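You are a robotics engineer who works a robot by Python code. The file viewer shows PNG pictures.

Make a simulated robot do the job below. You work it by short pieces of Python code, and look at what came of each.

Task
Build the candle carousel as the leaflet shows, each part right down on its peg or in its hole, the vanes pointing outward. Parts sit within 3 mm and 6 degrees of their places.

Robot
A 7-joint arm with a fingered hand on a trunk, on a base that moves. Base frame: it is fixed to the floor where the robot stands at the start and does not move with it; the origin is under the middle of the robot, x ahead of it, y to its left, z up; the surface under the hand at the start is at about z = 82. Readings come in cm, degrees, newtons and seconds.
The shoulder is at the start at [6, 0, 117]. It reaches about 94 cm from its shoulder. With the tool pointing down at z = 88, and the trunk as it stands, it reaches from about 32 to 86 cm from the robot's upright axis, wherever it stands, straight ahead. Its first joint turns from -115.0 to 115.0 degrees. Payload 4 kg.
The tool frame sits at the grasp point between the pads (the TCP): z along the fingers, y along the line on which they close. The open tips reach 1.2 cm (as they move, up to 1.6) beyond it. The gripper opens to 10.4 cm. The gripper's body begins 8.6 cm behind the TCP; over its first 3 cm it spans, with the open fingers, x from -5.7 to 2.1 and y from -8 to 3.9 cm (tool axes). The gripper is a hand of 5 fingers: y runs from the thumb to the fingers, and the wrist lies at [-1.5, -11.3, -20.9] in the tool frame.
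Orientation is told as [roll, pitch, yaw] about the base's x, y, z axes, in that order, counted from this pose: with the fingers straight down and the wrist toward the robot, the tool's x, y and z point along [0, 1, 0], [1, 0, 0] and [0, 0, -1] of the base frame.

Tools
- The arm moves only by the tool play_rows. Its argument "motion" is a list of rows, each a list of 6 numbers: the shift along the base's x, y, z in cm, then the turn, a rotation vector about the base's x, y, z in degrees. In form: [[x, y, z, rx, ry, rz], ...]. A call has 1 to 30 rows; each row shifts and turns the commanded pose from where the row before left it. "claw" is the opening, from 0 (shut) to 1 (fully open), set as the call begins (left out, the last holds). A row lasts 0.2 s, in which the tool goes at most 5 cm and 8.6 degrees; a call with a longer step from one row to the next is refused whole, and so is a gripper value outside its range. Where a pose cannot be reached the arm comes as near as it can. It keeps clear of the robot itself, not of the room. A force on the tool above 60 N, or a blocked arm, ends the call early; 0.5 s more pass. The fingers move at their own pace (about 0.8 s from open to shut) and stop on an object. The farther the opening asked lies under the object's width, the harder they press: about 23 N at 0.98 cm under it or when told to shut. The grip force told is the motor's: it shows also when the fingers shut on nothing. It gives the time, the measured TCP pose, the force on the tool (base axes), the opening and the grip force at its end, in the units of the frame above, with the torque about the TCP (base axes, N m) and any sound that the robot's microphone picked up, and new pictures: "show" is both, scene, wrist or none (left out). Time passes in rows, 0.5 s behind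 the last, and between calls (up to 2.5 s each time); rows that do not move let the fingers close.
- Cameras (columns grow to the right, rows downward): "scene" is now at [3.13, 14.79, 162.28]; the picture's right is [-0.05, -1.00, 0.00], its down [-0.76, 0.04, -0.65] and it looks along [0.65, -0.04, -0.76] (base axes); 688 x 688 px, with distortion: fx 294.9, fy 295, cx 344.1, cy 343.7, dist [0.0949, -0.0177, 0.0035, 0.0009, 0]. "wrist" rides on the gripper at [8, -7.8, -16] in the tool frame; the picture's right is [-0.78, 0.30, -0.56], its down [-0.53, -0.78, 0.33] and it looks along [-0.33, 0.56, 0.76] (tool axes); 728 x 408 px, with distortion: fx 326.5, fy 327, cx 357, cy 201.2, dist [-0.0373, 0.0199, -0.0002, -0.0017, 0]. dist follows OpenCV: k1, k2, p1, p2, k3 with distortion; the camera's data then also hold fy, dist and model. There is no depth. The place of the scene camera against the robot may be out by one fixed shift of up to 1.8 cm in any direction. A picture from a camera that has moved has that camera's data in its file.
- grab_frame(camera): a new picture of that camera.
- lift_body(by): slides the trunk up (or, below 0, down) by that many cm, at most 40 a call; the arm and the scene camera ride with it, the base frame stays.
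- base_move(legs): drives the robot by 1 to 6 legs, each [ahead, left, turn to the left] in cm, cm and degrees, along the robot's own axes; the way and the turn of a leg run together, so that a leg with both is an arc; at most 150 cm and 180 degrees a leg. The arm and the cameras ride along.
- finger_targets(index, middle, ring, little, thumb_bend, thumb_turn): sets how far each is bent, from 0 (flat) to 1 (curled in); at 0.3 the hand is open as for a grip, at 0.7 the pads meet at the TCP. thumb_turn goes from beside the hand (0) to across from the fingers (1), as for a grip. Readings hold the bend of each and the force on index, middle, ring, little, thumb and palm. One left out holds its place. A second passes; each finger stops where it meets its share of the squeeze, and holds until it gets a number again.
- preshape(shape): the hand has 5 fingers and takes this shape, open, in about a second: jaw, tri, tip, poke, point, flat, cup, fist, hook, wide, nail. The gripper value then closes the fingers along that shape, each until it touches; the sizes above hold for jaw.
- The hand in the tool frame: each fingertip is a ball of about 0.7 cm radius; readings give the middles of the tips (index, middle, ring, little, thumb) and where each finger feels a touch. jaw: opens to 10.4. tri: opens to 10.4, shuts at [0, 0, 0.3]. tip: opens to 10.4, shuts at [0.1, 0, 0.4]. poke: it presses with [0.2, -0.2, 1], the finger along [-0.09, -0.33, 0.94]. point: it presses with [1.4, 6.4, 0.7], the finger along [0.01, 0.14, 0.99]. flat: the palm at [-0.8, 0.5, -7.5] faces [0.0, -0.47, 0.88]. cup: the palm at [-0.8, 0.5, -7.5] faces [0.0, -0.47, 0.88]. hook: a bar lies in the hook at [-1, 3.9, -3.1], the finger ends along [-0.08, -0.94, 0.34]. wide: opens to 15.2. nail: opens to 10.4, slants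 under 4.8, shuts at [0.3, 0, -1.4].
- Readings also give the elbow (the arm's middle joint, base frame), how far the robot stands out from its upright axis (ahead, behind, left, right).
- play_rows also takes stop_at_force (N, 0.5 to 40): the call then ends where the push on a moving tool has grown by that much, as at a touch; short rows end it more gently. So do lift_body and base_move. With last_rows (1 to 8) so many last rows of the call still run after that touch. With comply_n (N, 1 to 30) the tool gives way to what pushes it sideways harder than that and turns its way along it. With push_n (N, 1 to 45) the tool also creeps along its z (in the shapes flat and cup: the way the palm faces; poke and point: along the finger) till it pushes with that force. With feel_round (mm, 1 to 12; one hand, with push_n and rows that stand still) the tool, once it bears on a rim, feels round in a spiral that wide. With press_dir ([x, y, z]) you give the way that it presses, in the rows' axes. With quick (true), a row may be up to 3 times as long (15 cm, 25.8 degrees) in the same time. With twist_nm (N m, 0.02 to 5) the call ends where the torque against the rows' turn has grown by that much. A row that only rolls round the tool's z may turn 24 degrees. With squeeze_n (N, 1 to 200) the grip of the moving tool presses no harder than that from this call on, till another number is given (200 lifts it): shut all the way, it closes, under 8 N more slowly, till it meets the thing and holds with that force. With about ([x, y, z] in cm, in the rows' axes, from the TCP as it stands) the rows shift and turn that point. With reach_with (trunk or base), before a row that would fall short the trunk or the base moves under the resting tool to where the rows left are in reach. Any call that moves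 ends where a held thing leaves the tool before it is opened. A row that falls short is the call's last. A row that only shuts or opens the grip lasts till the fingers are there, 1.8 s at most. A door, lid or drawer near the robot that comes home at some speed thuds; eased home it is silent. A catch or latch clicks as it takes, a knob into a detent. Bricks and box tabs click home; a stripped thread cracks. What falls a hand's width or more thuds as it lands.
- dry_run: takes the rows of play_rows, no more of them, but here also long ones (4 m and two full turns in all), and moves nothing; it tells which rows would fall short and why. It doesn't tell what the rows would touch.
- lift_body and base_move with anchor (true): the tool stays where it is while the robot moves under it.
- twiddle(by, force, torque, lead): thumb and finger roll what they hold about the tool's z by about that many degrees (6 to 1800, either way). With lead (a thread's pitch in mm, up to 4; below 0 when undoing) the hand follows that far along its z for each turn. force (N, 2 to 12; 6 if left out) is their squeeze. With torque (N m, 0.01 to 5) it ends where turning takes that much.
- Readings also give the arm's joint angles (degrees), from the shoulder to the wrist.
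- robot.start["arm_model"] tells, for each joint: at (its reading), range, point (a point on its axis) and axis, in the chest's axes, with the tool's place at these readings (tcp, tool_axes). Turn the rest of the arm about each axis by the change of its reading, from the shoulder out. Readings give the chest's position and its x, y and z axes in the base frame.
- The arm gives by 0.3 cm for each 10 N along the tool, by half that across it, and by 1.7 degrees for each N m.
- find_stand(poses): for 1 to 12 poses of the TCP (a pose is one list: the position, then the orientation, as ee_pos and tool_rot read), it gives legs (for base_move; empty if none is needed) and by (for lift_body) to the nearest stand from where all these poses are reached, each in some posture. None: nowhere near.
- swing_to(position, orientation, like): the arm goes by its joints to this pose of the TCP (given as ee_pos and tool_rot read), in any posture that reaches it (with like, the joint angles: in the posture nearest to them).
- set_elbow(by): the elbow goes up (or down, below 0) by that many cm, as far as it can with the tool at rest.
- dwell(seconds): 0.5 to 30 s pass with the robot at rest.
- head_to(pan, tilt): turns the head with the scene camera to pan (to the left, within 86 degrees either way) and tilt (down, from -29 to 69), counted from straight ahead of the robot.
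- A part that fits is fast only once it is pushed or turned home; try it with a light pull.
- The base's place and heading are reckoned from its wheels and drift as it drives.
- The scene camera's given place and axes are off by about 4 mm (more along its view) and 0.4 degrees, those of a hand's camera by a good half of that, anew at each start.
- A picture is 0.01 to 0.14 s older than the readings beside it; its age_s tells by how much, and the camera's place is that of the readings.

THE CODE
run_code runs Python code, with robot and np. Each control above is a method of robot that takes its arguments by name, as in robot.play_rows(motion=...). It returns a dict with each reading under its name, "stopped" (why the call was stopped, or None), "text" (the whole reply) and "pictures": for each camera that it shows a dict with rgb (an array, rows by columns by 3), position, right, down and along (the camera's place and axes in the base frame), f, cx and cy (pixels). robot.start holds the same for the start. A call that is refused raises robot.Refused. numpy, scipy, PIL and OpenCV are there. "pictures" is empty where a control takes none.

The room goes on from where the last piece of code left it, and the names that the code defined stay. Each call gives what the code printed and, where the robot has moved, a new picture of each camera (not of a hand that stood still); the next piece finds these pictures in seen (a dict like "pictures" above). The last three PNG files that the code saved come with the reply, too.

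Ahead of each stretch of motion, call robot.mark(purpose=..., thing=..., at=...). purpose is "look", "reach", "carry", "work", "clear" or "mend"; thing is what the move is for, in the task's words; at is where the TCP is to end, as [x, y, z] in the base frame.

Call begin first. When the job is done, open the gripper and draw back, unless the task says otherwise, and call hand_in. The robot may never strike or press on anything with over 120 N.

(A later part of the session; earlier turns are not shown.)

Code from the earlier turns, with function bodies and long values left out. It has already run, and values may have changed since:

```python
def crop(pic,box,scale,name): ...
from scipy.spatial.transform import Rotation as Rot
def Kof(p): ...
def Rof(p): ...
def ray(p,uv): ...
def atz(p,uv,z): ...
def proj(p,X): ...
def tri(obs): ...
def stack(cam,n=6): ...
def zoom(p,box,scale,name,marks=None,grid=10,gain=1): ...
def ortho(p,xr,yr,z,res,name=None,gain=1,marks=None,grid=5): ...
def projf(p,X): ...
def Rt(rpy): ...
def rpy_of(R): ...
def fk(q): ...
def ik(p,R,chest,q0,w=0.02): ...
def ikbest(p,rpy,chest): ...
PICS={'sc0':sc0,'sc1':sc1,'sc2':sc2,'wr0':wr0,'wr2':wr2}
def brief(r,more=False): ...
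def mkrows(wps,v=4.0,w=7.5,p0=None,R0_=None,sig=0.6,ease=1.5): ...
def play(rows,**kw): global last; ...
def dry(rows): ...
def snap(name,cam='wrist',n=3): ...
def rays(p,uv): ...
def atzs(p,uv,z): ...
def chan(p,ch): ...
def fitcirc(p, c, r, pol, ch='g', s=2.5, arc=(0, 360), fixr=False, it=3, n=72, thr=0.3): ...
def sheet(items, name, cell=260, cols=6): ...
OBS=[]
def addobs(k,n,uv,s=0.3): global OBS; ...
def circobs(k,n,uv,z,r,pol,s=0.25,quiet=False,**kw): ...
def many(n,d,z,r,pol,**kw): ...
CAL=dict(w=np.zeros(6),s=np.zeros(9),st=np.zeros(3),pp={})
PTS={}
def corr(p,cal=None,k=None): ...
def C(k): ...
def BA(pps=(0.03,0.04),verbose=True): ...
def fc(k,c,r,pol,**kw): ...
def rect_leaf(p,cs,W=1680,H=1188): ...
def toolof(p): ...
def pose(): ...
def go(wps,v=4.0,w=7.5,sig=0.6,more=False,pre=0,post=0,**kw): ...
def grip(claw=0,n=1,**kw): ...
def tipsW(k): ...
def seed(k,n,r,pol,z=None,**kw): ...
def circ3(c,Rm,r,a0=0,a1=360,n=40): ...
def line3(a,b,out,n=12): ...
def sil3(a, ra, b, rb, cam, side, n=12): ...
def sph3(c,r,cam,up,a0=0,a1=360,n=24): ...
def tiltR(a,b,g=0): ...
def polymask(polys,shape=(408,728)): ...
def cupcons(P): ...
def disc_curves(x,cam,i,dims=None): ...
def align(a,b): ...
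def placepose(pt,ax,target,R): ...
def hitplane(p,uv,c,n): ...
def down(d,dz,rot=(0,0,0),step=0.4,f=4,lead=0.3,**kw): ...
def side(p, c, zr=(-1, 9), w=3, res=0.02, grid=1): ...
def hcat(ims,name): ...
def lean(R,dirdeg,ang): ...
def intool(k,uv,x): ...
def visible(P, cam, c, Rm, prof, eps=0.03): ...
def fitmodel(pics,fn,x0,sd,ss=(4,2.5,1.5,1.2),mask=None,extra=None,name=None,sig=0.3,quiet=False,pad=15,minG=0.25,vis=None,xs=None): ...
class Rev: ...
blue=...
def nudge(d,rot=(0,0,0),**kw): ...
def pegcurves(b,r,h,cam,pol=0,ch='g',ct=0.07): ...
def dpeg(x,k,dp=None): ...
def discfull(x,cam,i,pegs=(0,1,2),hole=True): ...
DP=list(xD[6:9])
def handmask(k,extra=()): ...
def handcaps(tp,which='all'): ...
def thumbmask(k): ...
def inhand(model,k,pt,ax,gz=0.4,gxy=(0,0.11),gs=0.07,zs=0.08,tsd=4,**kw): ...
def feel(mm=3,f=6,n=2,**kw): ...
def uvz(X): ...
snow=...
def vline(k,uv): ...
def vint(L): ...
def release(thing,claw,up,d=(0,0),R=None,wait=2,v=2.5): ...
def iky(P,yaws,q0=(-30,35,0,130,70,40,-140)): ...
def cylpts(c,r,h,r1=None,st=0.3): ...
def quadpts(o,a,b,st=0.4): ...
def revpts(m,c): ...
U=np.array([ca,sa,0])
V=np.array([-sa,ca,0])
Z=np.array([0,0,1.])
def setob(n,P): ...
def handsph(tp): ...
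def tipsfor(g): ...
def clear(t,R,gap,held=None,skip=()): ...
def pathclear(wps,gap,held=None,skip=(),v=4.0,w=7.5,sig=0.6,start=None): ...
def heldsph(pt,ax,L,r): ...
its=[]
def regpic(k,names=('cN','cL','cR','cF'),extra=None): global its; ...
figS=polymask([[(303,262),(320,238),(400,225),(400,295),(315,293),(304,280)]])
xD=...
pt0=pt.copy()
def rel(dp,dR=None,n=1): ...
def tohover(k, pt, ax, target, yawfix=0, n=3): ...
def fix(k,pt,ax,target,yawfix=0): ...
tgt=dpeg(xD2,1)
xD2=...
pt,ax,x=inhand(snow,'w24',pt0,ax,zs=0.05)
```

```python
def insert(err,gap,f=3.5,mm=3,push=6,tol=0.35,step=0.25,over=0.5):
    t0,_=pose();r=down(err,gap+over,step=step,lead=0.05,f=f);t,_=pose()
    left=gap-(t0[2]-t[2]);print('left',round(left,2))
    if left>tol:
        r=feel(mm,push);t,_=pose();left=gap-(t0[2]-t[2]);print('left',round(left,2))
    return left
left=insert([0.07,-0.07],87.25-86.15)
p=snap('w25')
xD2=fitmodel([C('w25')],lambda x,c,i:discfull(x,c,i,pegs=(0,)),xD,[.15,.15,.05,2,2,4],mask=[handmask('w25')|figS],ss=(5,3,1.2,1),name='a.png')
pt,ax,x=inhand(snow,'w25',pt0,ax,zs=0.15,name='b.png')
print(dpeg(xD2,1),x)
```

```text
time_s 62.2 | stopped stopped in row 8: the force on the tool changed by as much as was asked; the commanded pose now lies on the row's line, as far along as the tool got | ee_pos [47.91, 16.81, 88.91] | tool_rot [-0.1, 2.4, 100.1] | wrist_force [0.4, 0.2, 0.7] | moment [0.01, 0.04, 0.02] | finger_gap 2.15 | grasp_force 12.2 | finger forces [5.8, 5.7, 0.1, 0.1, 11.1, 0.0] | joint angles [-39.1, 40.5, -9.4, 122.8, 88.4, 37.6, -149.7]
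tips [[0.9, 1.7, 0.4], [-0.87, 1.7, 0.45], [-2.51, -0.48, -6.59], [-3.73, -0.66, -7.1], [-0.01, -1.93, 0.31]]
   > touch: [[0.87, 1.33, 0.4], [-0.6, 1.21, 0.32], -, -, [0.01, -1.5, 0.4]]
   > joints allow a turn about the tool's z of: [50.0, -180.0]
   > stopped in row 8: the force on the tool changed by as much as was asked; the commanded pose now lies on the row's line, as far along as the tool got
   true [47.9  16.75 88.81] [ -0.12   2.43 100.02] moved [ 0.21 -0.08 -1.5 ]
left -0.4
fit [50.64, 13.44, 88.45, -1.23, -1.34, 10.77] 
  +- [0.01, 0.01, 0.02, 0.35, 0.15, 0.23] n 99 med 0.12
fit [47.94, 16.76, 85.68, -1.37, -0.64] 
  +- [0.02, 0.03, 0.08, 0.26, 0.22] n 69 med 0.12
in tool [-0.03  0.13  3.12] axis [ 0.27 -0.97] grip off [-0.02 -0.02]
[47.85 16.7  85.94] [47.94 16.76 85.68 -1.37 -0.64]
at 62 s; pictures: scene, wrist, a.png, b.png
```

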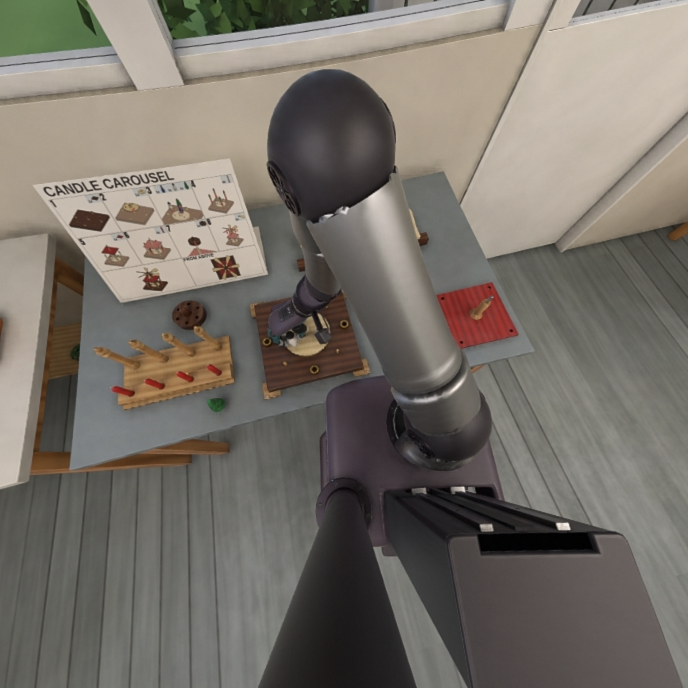

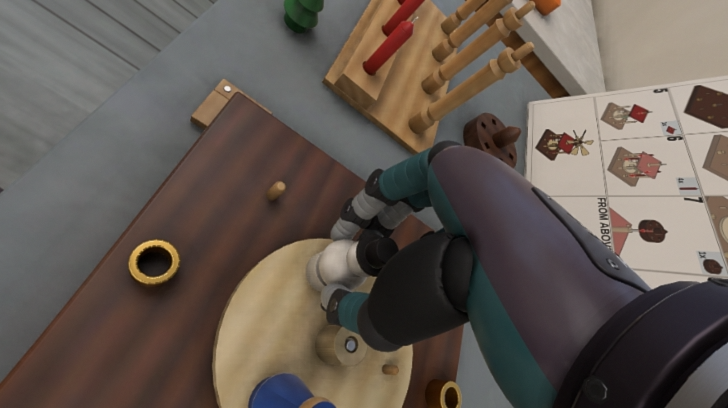

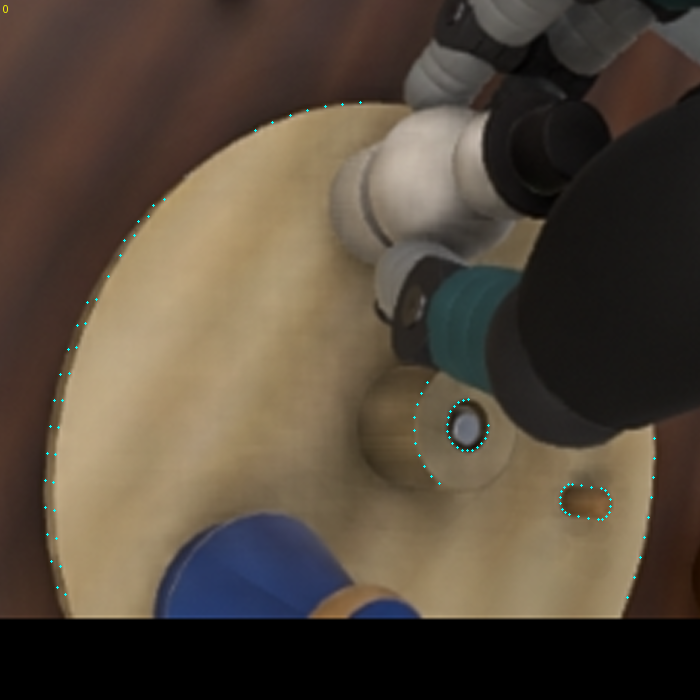

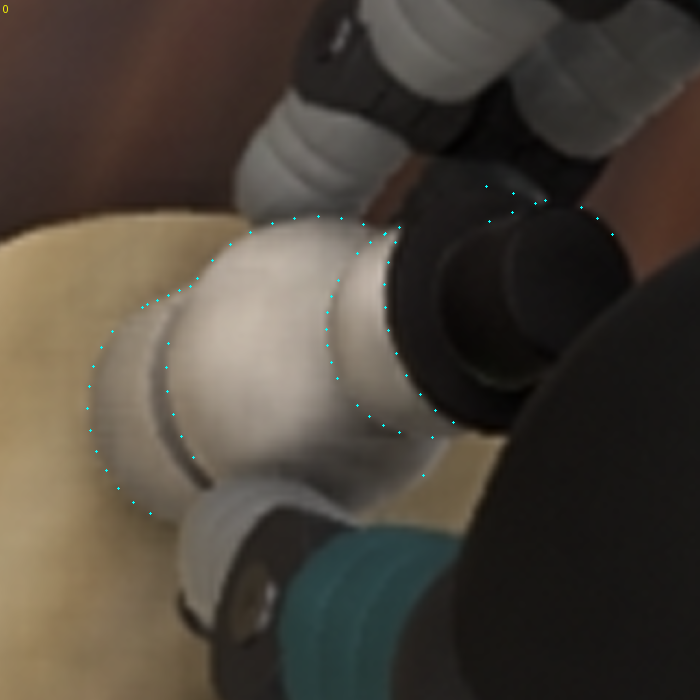

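```python
ZT=82.05
TR=np.array([33.6,36.6,ZT])
X,e=tri([(C('w22'),(306,10.5)),(C('sc2'),(207,399.5)),(C('sc0'),(248.5,453.5))]);print(X,e)
TR=np.r_[X[:2],ZT]
zoom(PICS['w22'],(255,0,505,170),6,'a.png')
hcat([side(C(k),TR) for k in ('w22','w23','w7')],'b.png')
```

```text
[33.25 36.52 88.89] [array([1.7, 0.6]), array([-0.1,  0.7]), array([ 0.4, -0.1])]
at 62 s; pictures: a.png, b.png
```

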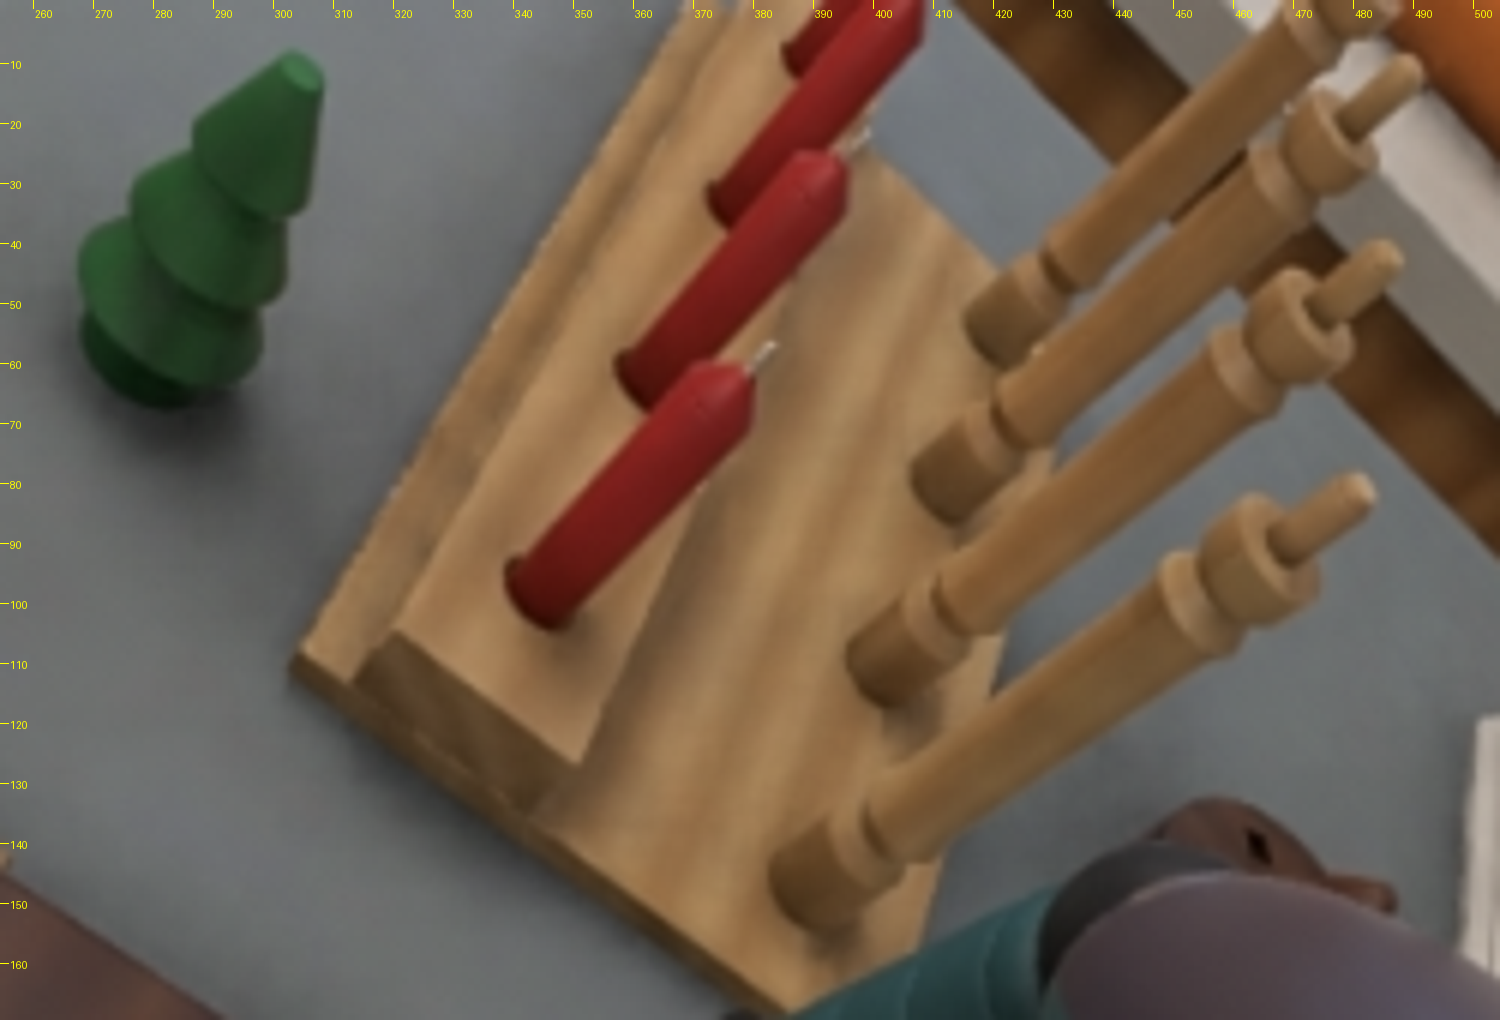

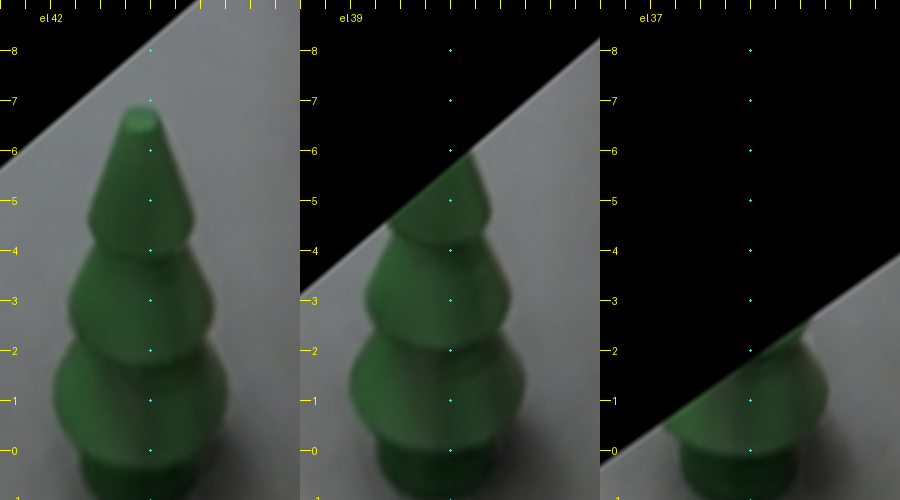

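```python
tree=Rev(lambda d:[('f',0,d[0],d[1],d[0],80),('f',d[1],d[2],d[3],d[4],100),('f',d[3],d[5],d[6],d[7],100),('f',d[6],d[8],d[9],d[10],100,150)],[1.22,1.25,1.75,3.0,0.95,1.45,4.7,0.65,1.08,6.8,0.35])
xt=tree.fit([C(k) for k in ('w22','w23','w7','sc2')],[33.1,36.3,ZT,0,0],[.4,.4,.1,.01,.01],dsd=[.03,.1,.1,.2,.2,.1,.2,.2,.1,.3,.1],name='a.png',pad=6,ss=(4,2,1.5,1.2))
PT=[]
for a,b,c in (((481,81),(196.5,328),(246,384)),((485.5,42.3),(163.5,335),(218.5,389.5)),((489,11),(130.5,342),(190,395.7))):
    X,e=tri([(C('w22'),a),(C('sc2'),b),(C('sc0'),c)]);print(X,e);PT.append(X)
print(tri([(C('w22'),(383,57)),(C('sc2'),(206.5,365.5)),(C('sc0'),(252.5,418.5))]))
print(tri([(C('w22'),(399,21.5)),(C('sc2'),(176,372.3)),(C('sc0'),(224,425))]))
hcat([side(C(k),np.r_[PT[0][:2],ZT],zr=(-1,18),w=2.5,res=0.02) for k in ('w22','w23','w7','w24')],'b.png')
```

```text
fit [33.1, 36.33, 82.02, -0.0, 0.0, 1.22, 1.36, 1.74, 3.09, 0.91, 1.45, 4.8, 0.65, 1.05, 6.76, 0.37] 
  +- [0.01, 0.04, 0.05, 0.01, 0.01, 0.02, 0.04, 0.01, 0.04, 0.1, 0.01, 0.04, 0.06, 0.01, 0.04, 0.02] n 308 med 0.12
[48.87 37.79 96.27] [array([-1.9,  0. ]), array([-1.2,  0. ]), array([ 0.8, -0.6])]
[47.6  44.7  96.23] [array([-1. , -0.3]), array([-0.3, -0.4]), array([ 0.2, -0.1])]
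[46.24 51.39 96.28] [array([-0.4, -0.3]), array([ 0.1, -0.3]), array([-0.1,  0.1])]
(array([41.14, 36.35, 91.54]), [array([-0.9, -0.5]), array([ 0.4, -0.4]), array([-0.4, -0. ])])
(array([39.88, 43.15, 91.57]), [array([-0.3, -0.2]), array([ 0.1, -0.2]), array([-0.1,  0.1])])
at 62 s; pictures: a.png, b.png
```

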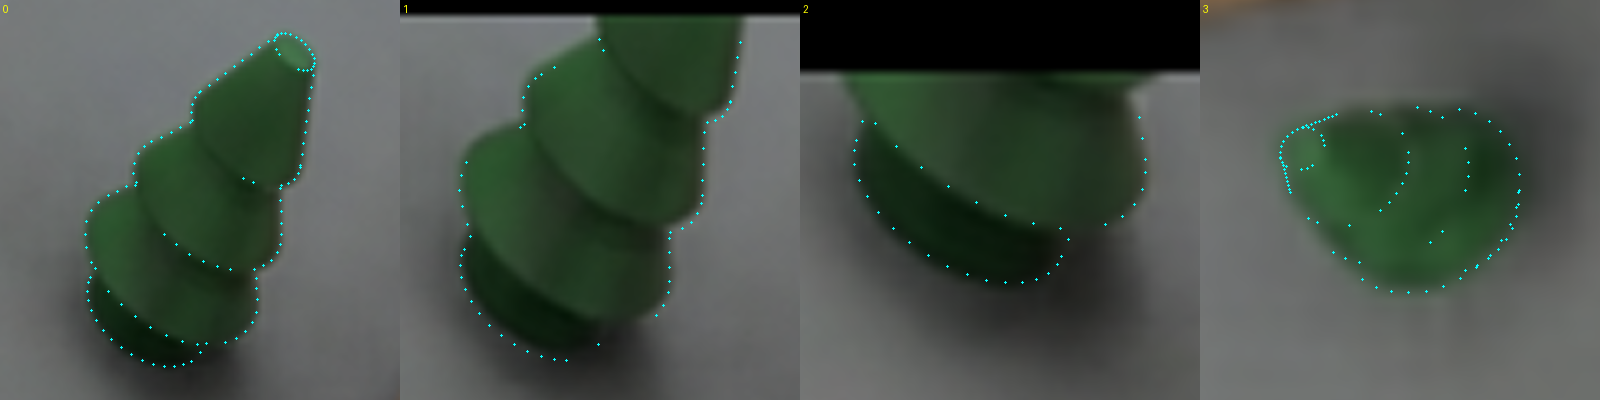

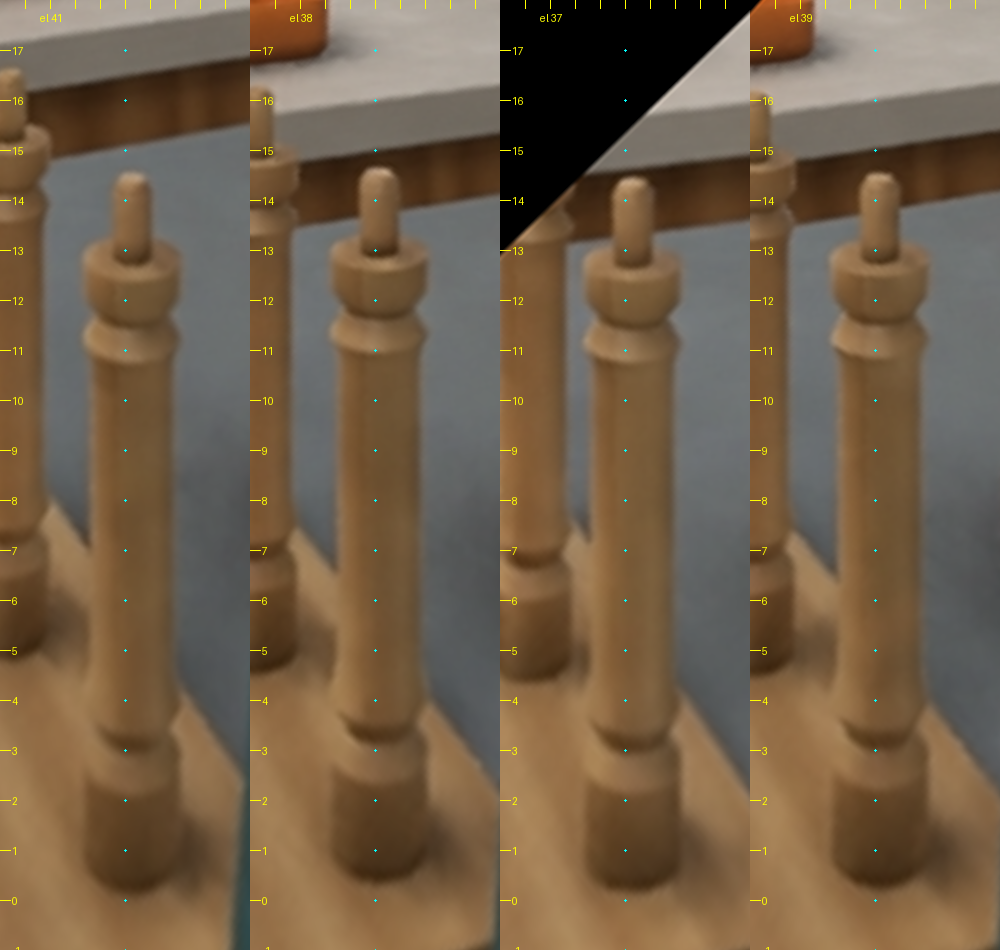

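```python
PIL_=[np.array([49.0,37.8,83.0])+V*7*i for i in range(4)];CAN=[np.array([41.15,36.35,83.0])+V*7*i for i in range(4)]
for i in range(4):
    setob('pil%d'%i,np.r_[cylpts(PIL_[i],1.0,12),cylpts(PIL_[i],0.4,13.5)]);setob('can%d'%i,np.r_[cylpts(CAN[i],0.68,7.7),cylpts(CAN[i],0.1,8.6)])
setob('block',quadpts(CAN[0]-U*2-V*2+[0,0,2],U*4,V*25))
setob('snow',revpts(snow,[47.87,16.7,86.1]))
Rtr=Rt([0,0,110]);tgT=xt[:3]+[0,0,2.55]-Rtr@[0,0.11,0.38]
print(clear(tgT,Rtr,4.8))
release("snowman",0.37,7.0)
robot.mark(purpose="reach",thing="tree",at=tgT.tolist())
wps=[([42,24,96.3],105),(tgT+[0.5,-0.8,9],Rtr),(tgT+[0,0,6.3],Rtr,2)]
_=pathclear(wps,4.8)
go(wps,claw=0.46,more=True)
p=snap('w26')
xt=tree.fit([C('w26')],xt,[.3,.3,.01,.01,.01],name='a.png',pad=25,ss=(4,2,1.5,1.2),mask=[thumbmask('w26')])
```

```text
{'leaflet': np.float64(inf), 'blue': np.float64(inf), 'boss': np.float64(inf), 'pil0': np.float64(9.138039062346614), 'can0': np.float64(2.946649365137077), 'pil1': np.float64(9.762812404849987), 'can1': np.float64(3.2565176758610423), 'pil2': np.float64(inf), 'can2': np.float64(8.499371203160152), 'pil3': np.float64(inf), 'can3': np.float64(inf), 'block': np.float64(3.8287164215326643), 'snow': np.float64(inf)}
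time_s 64.8 | stopped None | ee_pos [47.76, 16.85, 95.89] | tool_rot [-0.1, 2.3, 100.0] | wrist_force [-0.1, 0.3, 0.1] | moment [0.0, -0.01, -0.03] | finger_gap 3.82 | grasp_force 0.0 | finger forces [0.1, 0.0, 0.1, 0.0, 0.0, 0.0] | joint angles [-41.7, 27.9, -12.4, 124.1, 73.3, 39.7, -132.0]
   > joints allow a turn about the tool's z of: [70.0, -180.0]
rows 10 clear {'blue': (4.44, 0), 'snow': (2.38, 1), 'can0': (4.85, 5)}
every row is in reach

time_s 67.2 | stopped None | ee_pos [33.12, 36.06, 91.24] | tool_rot [0.0, 0.1, 109.9] | wrist_force [0.0, 0.2, -0.6] | moment [-0.03, 0.01, 0.0] | finger_gap 4.62 | grasp_force 0.0 | finger forces [0.0, 0.1, 0.1, 0.1, 0.0, 0.0] | joint angles [-63.8, 40.9, 3.5, 111.7, 92.1, 22.3, -130.5]
tips [[0.76, 3.1, 0.41], [-0.93, 3.08, 0.35], [-2.49, -0.67, -5.47], [-3.67, -0.77, -6.17], [0.05, -3.2, 0.33]]
   > joints allow a turn about the tool's z of: [40.0, -180.0]
   true [33.02 35.96 91.28] [ -0.05   0.02 109.81]
fit [32.95, 36.34, 82.02, -0.0, 0.0] 
  +- [0.01, 0.01, 0.01, 0.01, 0.01] n 98 med 0.14
at 67 s; pictures: scene, wrist, a.png
```

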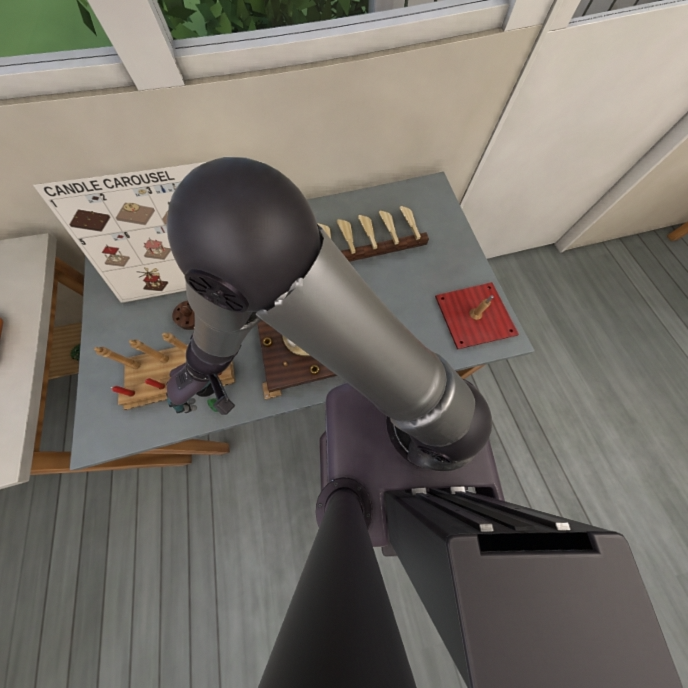

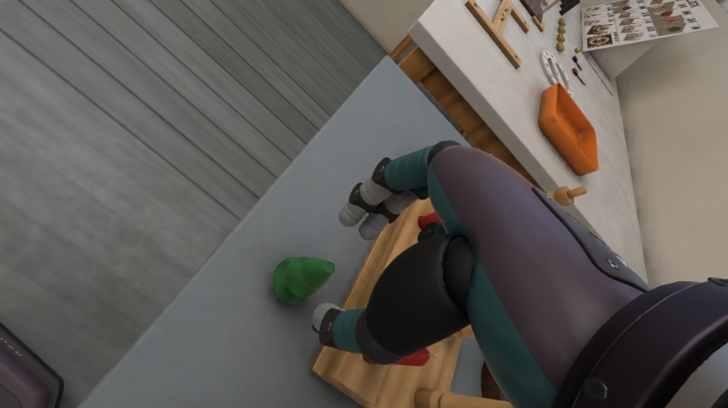

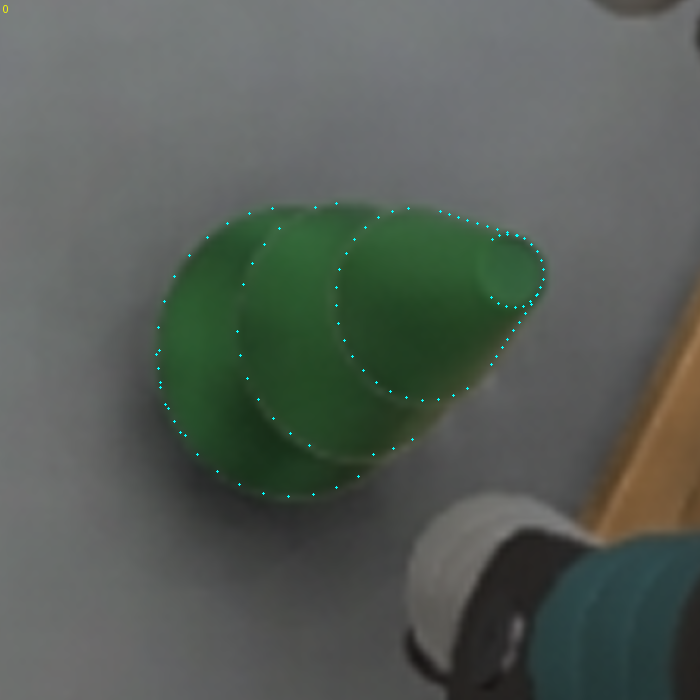

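```python
CNT=[26]
def nsnap(n=3):
    CNT[0]+=1;k='w%d'%CNT[0];snap(k,n=n);return k
def pickdown(model,x,h,R,sq,gy=0.11,tol=0.2,name='a.png',**kw):
    tg=x[:3]+[0,0,h]-R@[0,gy,0.38];t,_=pose()
    go([(np.r_[tg[:2],(t[2]+tg[2])/2],R,2.5),(tg,R,1.5)],sig=0.5)
    k=nsnap();x=model.fit([C(k)],x,[.3,.3,.01,.01,.01],ss=(4,2,1.5,1.2),mask=[thumbmask(k)],**kw)
    t,R_=toolof(PICS[k]);d=x[:3]+[0,0,h]-R_@[0,gy,0.38]-t;print('off',d)
    if np.linalg.norm(d)>tol: nudge(d)
    grip(0,squeeze_n=sq)
    k=nsnap();t,R_=toolof(PICS[k])
    return inhand(model,k,R_.T@(x[:3]-t),R_.T@Z,name=name,zs=0.05,gxy=(0,gy),**kw)
pt,ax,x=pickdown(tree,xt,2.5,Rtr,12)
```

```text
time_s 68.7 | stopped None | ee_pos [32.92, 36.63, 85.02] | tool_rot [0.1, 0.0, 110.1] | wrist_force [-1.0, 0.6, 0.0] | moment [0.01, 0.03, 0.02] | finger_gap 4.62 | grasp_force 0.0 | finger forces [0.0, 0.0, 0.0, 0.0, 0.0, 0.1] | joint angles [-64.3, 51.6, 3.2, 108.3, 108.6, 23.8, -148.9]
   > joints allow a turn about the tool's z of: [40.0, -180.0]
   true [33.   36.47 84.91] [  0.04  -0.14 110.18]
fit [33.06, 36.39, 82.02, -0.0, 0.0] 
  +- [0.01, 0.01, 0.01, 0.01, 0.01] n 78 med 0.19
off [ 0.1  -0.19 -0.01]
nudge asked [ 0.1  -0.19 -0.01] moved [ 0.1  -0.1  -0.04] [ -0.04  -0.02 110.19] [0.0, -0.2, -0.2]
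time_s 71.0 | stopped None | ee_pos [33.1, 36.35, 84.99] | tool_rot [0.0, 0.0, 110.2] | wrist_force [-0.4, -1.1, 2.0] | moment [0.02, -0.01, 0.0] | finger_gap 1.72 | grasp_force 8.5 | finger forces [2.5, 4.4, 0.0, 0.0, 6.3, 0.1] | joint angles [-64.2, 51.4, 3.1, 108.6, 108.8, 24.0, -149.2]
tips [[0.95, 1.52, 0.44], [-0.78, 1.45, 0.45], [-2.49, -0.65, -5.72], [-3.6, -0.79, -6.38], [-0.03, -1.88, 0.26]]
   > mean force: [0.12, 0.24, 0.39]
   > touch: [[0.71, 1.25, 0.02], [-0.36, 1.28, 1.0], -, -, [0.15, -1.44, 0.26]]
   > joints allow a turn about the tool's z of: [40.0, -180.0]
   true [33.13 36.38 84.93] [ -0.07  -0.04 110.18]
fit [33.08, 36.09, 81.98, -5.11, 0.19] 
  +- [0.02, 0.02, 0.04, 0.3, 0.26] n 66 med 0.26
in tool [ 0.15 -0.26  2.95] axis [-2.01  4.77] grip off [ 0.06 -0.15]
at 71 s; pictures: scene, wrist, a.png
```

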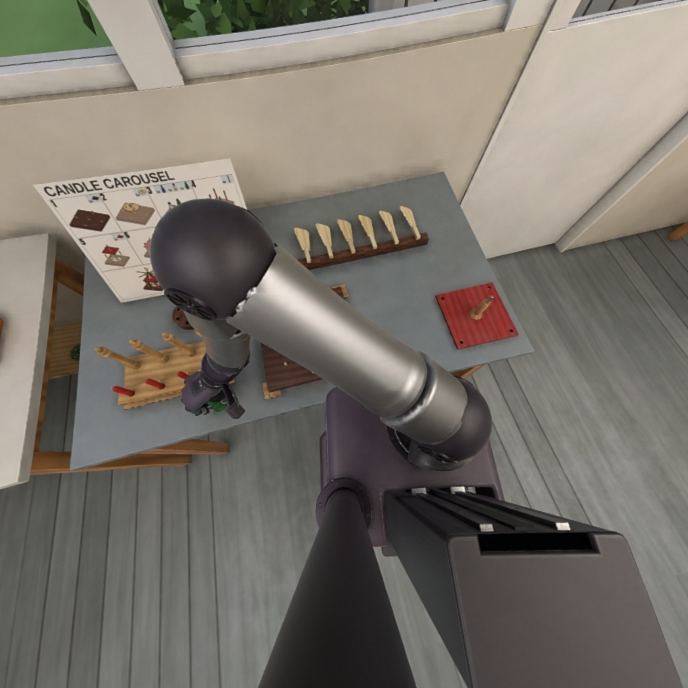

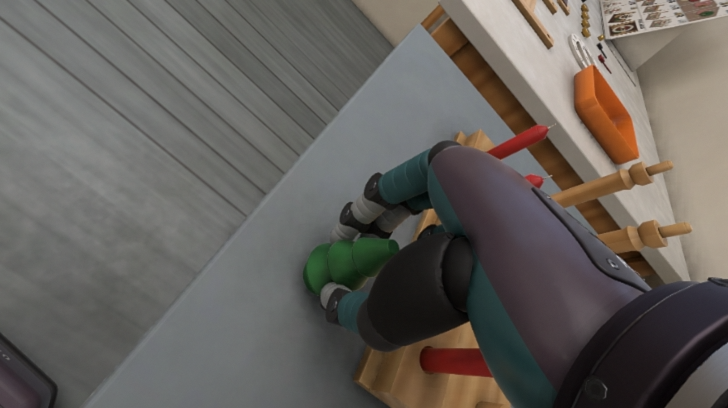

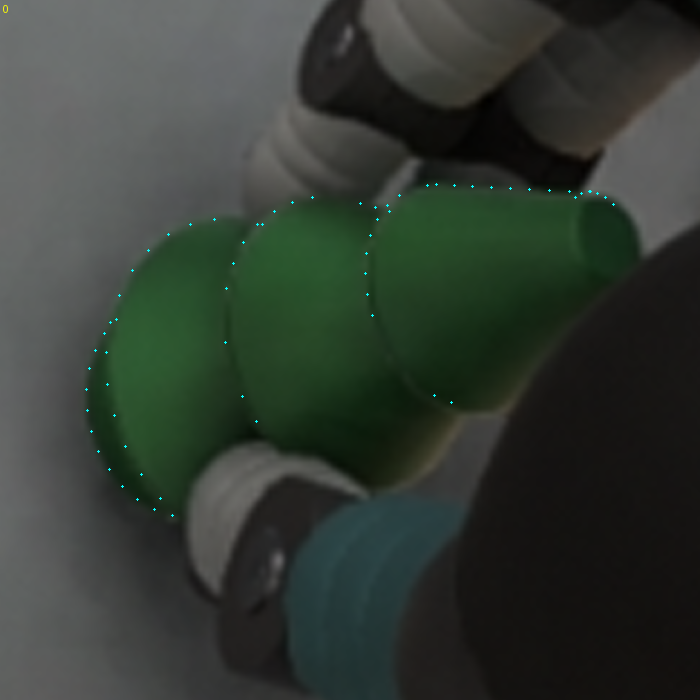

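```python
pt0=pt.copy()
xD[5]=10.8;tgt=dpeg(xD,0);tg,Rg=placepose(pt,ax,tgt+[0,0,DP[2]+2.7],100)
robot.mark(purpose="carry",thing="tree onto its peg on the disc",at=(tg-[0,0,DP[2]+2.7]).tolist())
t,R=pose()
wps=[(t+[0,-0.5,8],R,3),([42,26,97],Rg),([53.5,18,97.3],Rg),(tg+[0,0.2,2],Rg,2.5),(tg,Rg,1.5)]
_=pathclear(wps,1.8,heldsph(pt,ax,6,1.6))
print(clear(tg-[0,0,3.75],Rg,3.8))
go(wps,more=True)
k=nsnap();zoom(PICS[k],(130,130,450,408),4,'c.png',gain=1.2)
```

```text
rows 16 clear {'can0': (2.98, 0), 'can1': (3.18, 0), 'block': (3.91, 0), 'snow': (3.1, 10), 'boss': (2.84, 15)}
every row is in reach

{'leaflet': np.float64(inf), 'blue': np.float64(4.358610185199044), 'boss': np.float64(2.723322363611728), 'pil0': np.float64(inf), 'can0': np.float64(inf), 'pil1': np.float64(inf), 'can1': np.float64(inf), 'pil2': np.float64(inf), 'can2': np.float64(inf), 'pil3': np.float64(inf), 'can3': np.float64(inf), 'block': np.float64(inf), 'snow': np.float64(3.6216940349217674)}
time_s 74.7 | stopped None | ee_pos [55.0, 14.35, 92.99] | tool_rot [-1.9, -4.9, 100.1] | wrist_force [-0.7, 0.2, -0.3] | moment [0.0, -0.01, 0.04] | finger_gap 1.73 | grasp_force 8.7 | finger forces [4.1, 6.9, 0.0, 0.1, 8.5, 0.0] | joint angles [-29.0, 38.8, -12.6, 115.9, 77.7, 50.1, -146.7]
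tips [[0.92, 1.42, 0.43], [-0.8, 1.38, 0.43], [-2.53, -0.45, -6.65], [-3.73, -0.58, -7.13], [-0.03, -1.88, 0.26]]
   > touch: [[0.59, 1.24, 0.09], [-0.44, 1.21, 0.78], -, -, [0.04, -1.49, 0.26]]
   > joints allow a turn about the tool's z of: [360.0, -170.0]
   true [55.09 14.29 93.12] [ -1.92  -4.76 100.03]
at 75 s; pictures: scene, wrist, c.png
```

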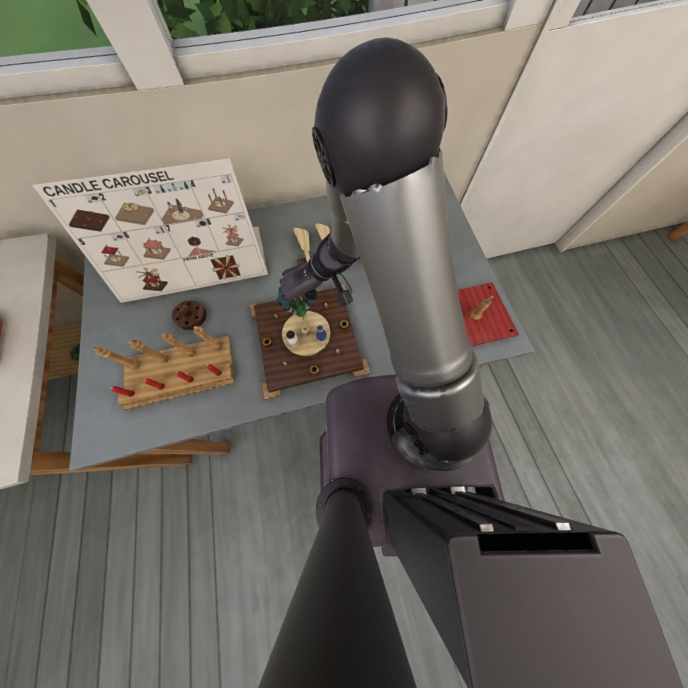

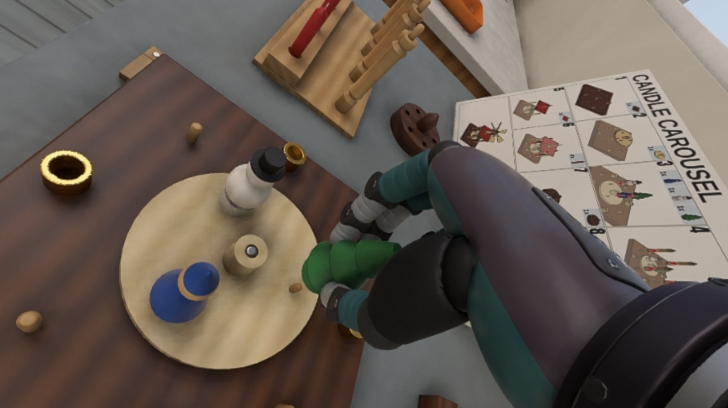

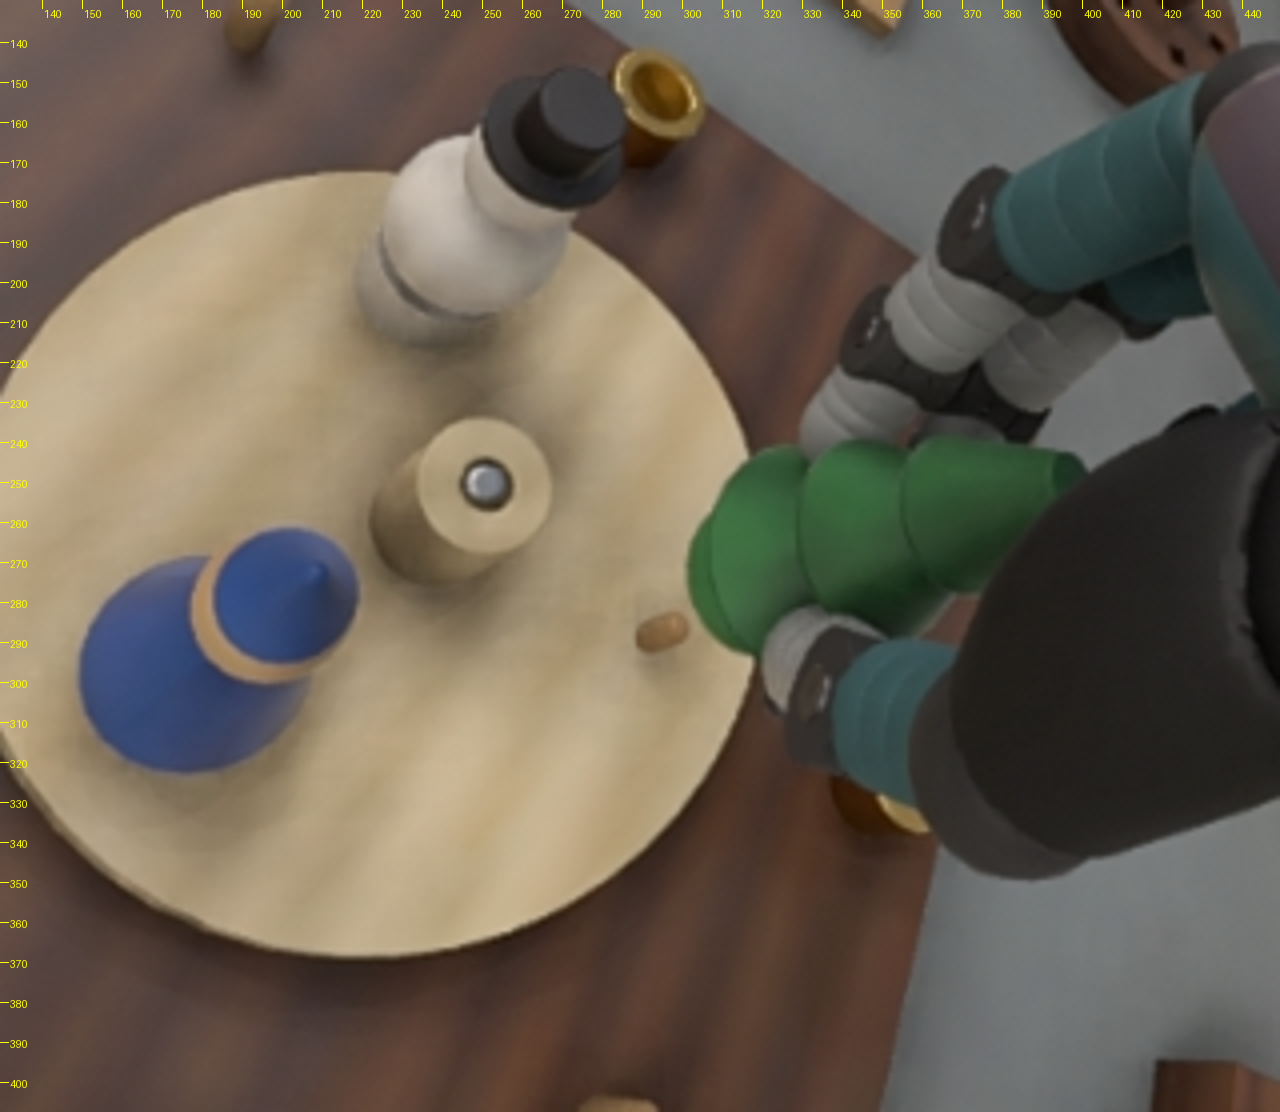

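```python
k='w%d'%CNT[0];print(k,regpic(k));_=BA(pps=(0.05,0.08),verbose=False)
figT=polymask([[(299,262),(320,238),(400,232),(400,295),(315,296),(301,282)]])
snm=polymask([[(222,180),(250,140),(290,140),(280,200),(240,215)]])
xD=fitmodel([C(k)],lambda x,c,i:discfull(x,c,i,pegs=(0,)),xD,[.1,.1,.02,.3,.3,3],mask=[handmask(k)|figT|snm],ss=(4,2,1.2,1),name='a.png')
snow.fit([C(k)],[*dpeg(xD,1),0,0],[.3,.3,.3,2,2]);print(dpeg(xD,1))
blue.fit([C(k)],[*dpeg(xD,2),0,0],[.3,.3,.3,2,2]);print(dpeg(xD,2))
pt,ax,x=inhand(tree,k,pt0,ax,name='b.png',zs=0.08,gxy=(0,0.03),gs=0.1,ss=(5,3,2,1.5,1.2))
tgt=dpeg(xD,0);print(tgt,x)
```

```text
w29 ['cN', 'cL']
cost 28.2 nres 376 npar 195
w [ 0.14 -0.08  0.37  0.09  0.14 -0.18] +- [0.12 0.08 0.15 0.1  0.09 0.09]
s [ 0.06 -0.04 -0.21 -0.24 -0.1   0.38  0.83 -0.37  0.75] st [ 0.12 -0.22 -0.03]
fit [50.86, 13.39, 88.57, 0.01, -0.16, 10.63] 
  +- [0.01, 0.01, 0.01, 0.15, 0.15, 0.22] n 146 med 0.18
fit [48.03, 16.78, 85.99, -0.41, -0.11] 
  +- [0.02, 0.05, 0.09, 0.31, 0.2] n 96 med 0.19
[48.02 16.7  86.18]
fit [49.43, 9.26, 86.17, 0.48, -0.03] 
  +- [0.01, 0.01, 0.07, 0.14, 0.12] n 99 med 0.10
[49.42  9.27 86.18]
fit [54.84, 14.27, 90.16, -0.06, 4.14] 
  +- [0.02, 0.04, 0.06, 0.32, 0.26] n 59 med 0.18
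in tool [ 0.34 -0.22  2.95] axis [-5.99  4.09] grip off [ 0.08 -0.07]
[55.16 14.19 86.2 ] [54.84 14.27 90.16 -0.06  4.14]
at 75 s; pictures: a.png, b.png
```

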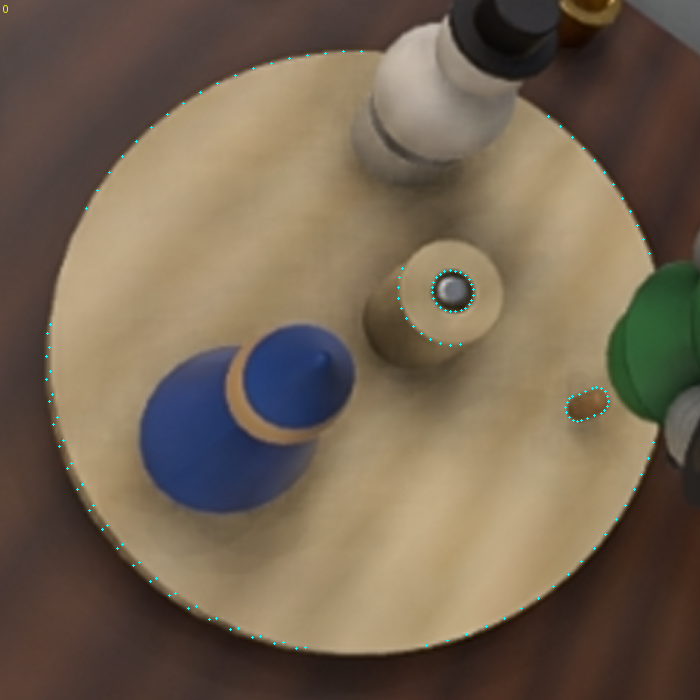

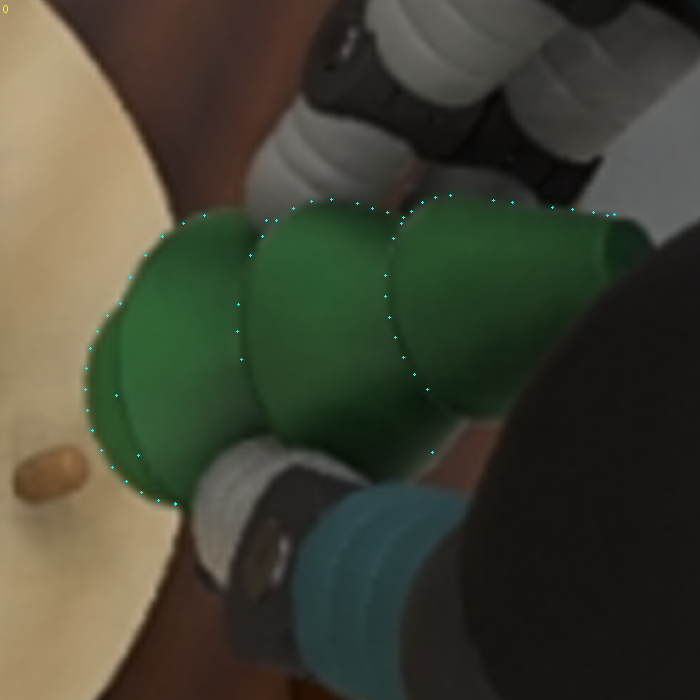

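```python
tree.fit([C('w27'),C('w26'),C('w22')],xt,[.3,.3,.05,.01,.01],dsd=[.03,.1,.1,.2,.2,.1,.2,.2,.1,.3,.1],ss=(2,1.5,1.2),mask=[thumbmask('w27'),thumbmask('w26'),None],minG=0.1)
pt,ax,x=inhand(tree,k,np.r_[pt[:2],2.9],ax,name='b.png',zs=0.08,gxy=(0,0.03),gs=0.1,ss=(3,2,1.5,1.2),minG=0.1)
pt0=pt.copy()
tohover(k,pt,ax,tgt+[0,0,DP[2]+0.3])
k=nsnap()
xD2=fitmodel([C(k)],lambda x,c,i:discfull(x,c,i,pegs=()),xD,[.15,.15,.05,.1,.1,0.2],mask=[handmask(k)|figT],ss=(3,2,1.2,1))
pt,ax,x=inhand(tree,k,pt0,ax,name='a.png',zs=0.05,gxy=(0,0.03),gs=0.1,ss=(3,2,1.5,1.2),minG=0.1)
print(dpeg(xD2,0),x)
```

```text
fit [33.05, 36.42, 81.98, -0.0, 0.0, 1.22, 1.37, 1.74, 3.06, 0.88, 1.46, 4.79, 0.64, 1.06, 6.76, 0.36] 
  +- [0.01, 0.01, 0.03, 0.01, 0.01, 0.02, 0.04, 0.01, 0.04, 0.13, 0.01, 0.04, 0.06, 0.01, 0.04, 0.01] n 292 med 0.20
fit [54.84, 14.27, 90.17, -0.14, 4.41] 
  +- [0.02, 0.04, 0.06, 0.31, 0.27] n 68 med 0.22
in tool [ 0.35 -0.22  2.93] axis [-6.27  4.12] grip off [ 0.07 -0.06]
time_s 75.8 | stopped None | ee_pos [55.19, 14.12, 90.36] | tool_rot [-6.2, -4.2, 100.4] | wrist_force [0.3, 0.3, 0.1] | moment [0.01, 0.02, -0.03] | finger_gap 1.76 | grasp_force 8.1 | finger forces [3.4, 7.1, 0.1, 0.0, 8.7, 0.1] | joint angles [-28.3, 42.1, -11.2, 117.8, 86.3, 46.8, -158.8]
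   > touch: [[0.6, 1.23, 0.13], [-0.61, 1.21, 0.68], -, -, [0.06, -1.46, 0.22]]
   > joints allow a turn about the tool's z of: [60.0, -170.0]
   asked [ 0.09 -0.09 -2.61] moved [ 0.14 -0.17 -2.81] rot err [ 0.18 -0.    0.09]
fit [50.8, 13.41, 88.44, -0.02, -0.14, 10.63] 
  +- [0.01, 0.01, 0.01, 0.08, 0.08, 0.2] n 122 med 0.11
fit [55.29, 14.17, 87.35, 0.59, -0.94] 
  +- [0.02, 0.03, 0.05, 0.31, 0.28] n 68 med 0.28
in tool [ 0.26 -0.18  2.94] axis [-5.27  3.88] grip off [ 0.02 -0.04]
[55.1  14.21 86.07] [55.29 14.17 87.35  0.59 -0.94]
at 76 s; pictures: scene, wrist, b.png, a.png
```

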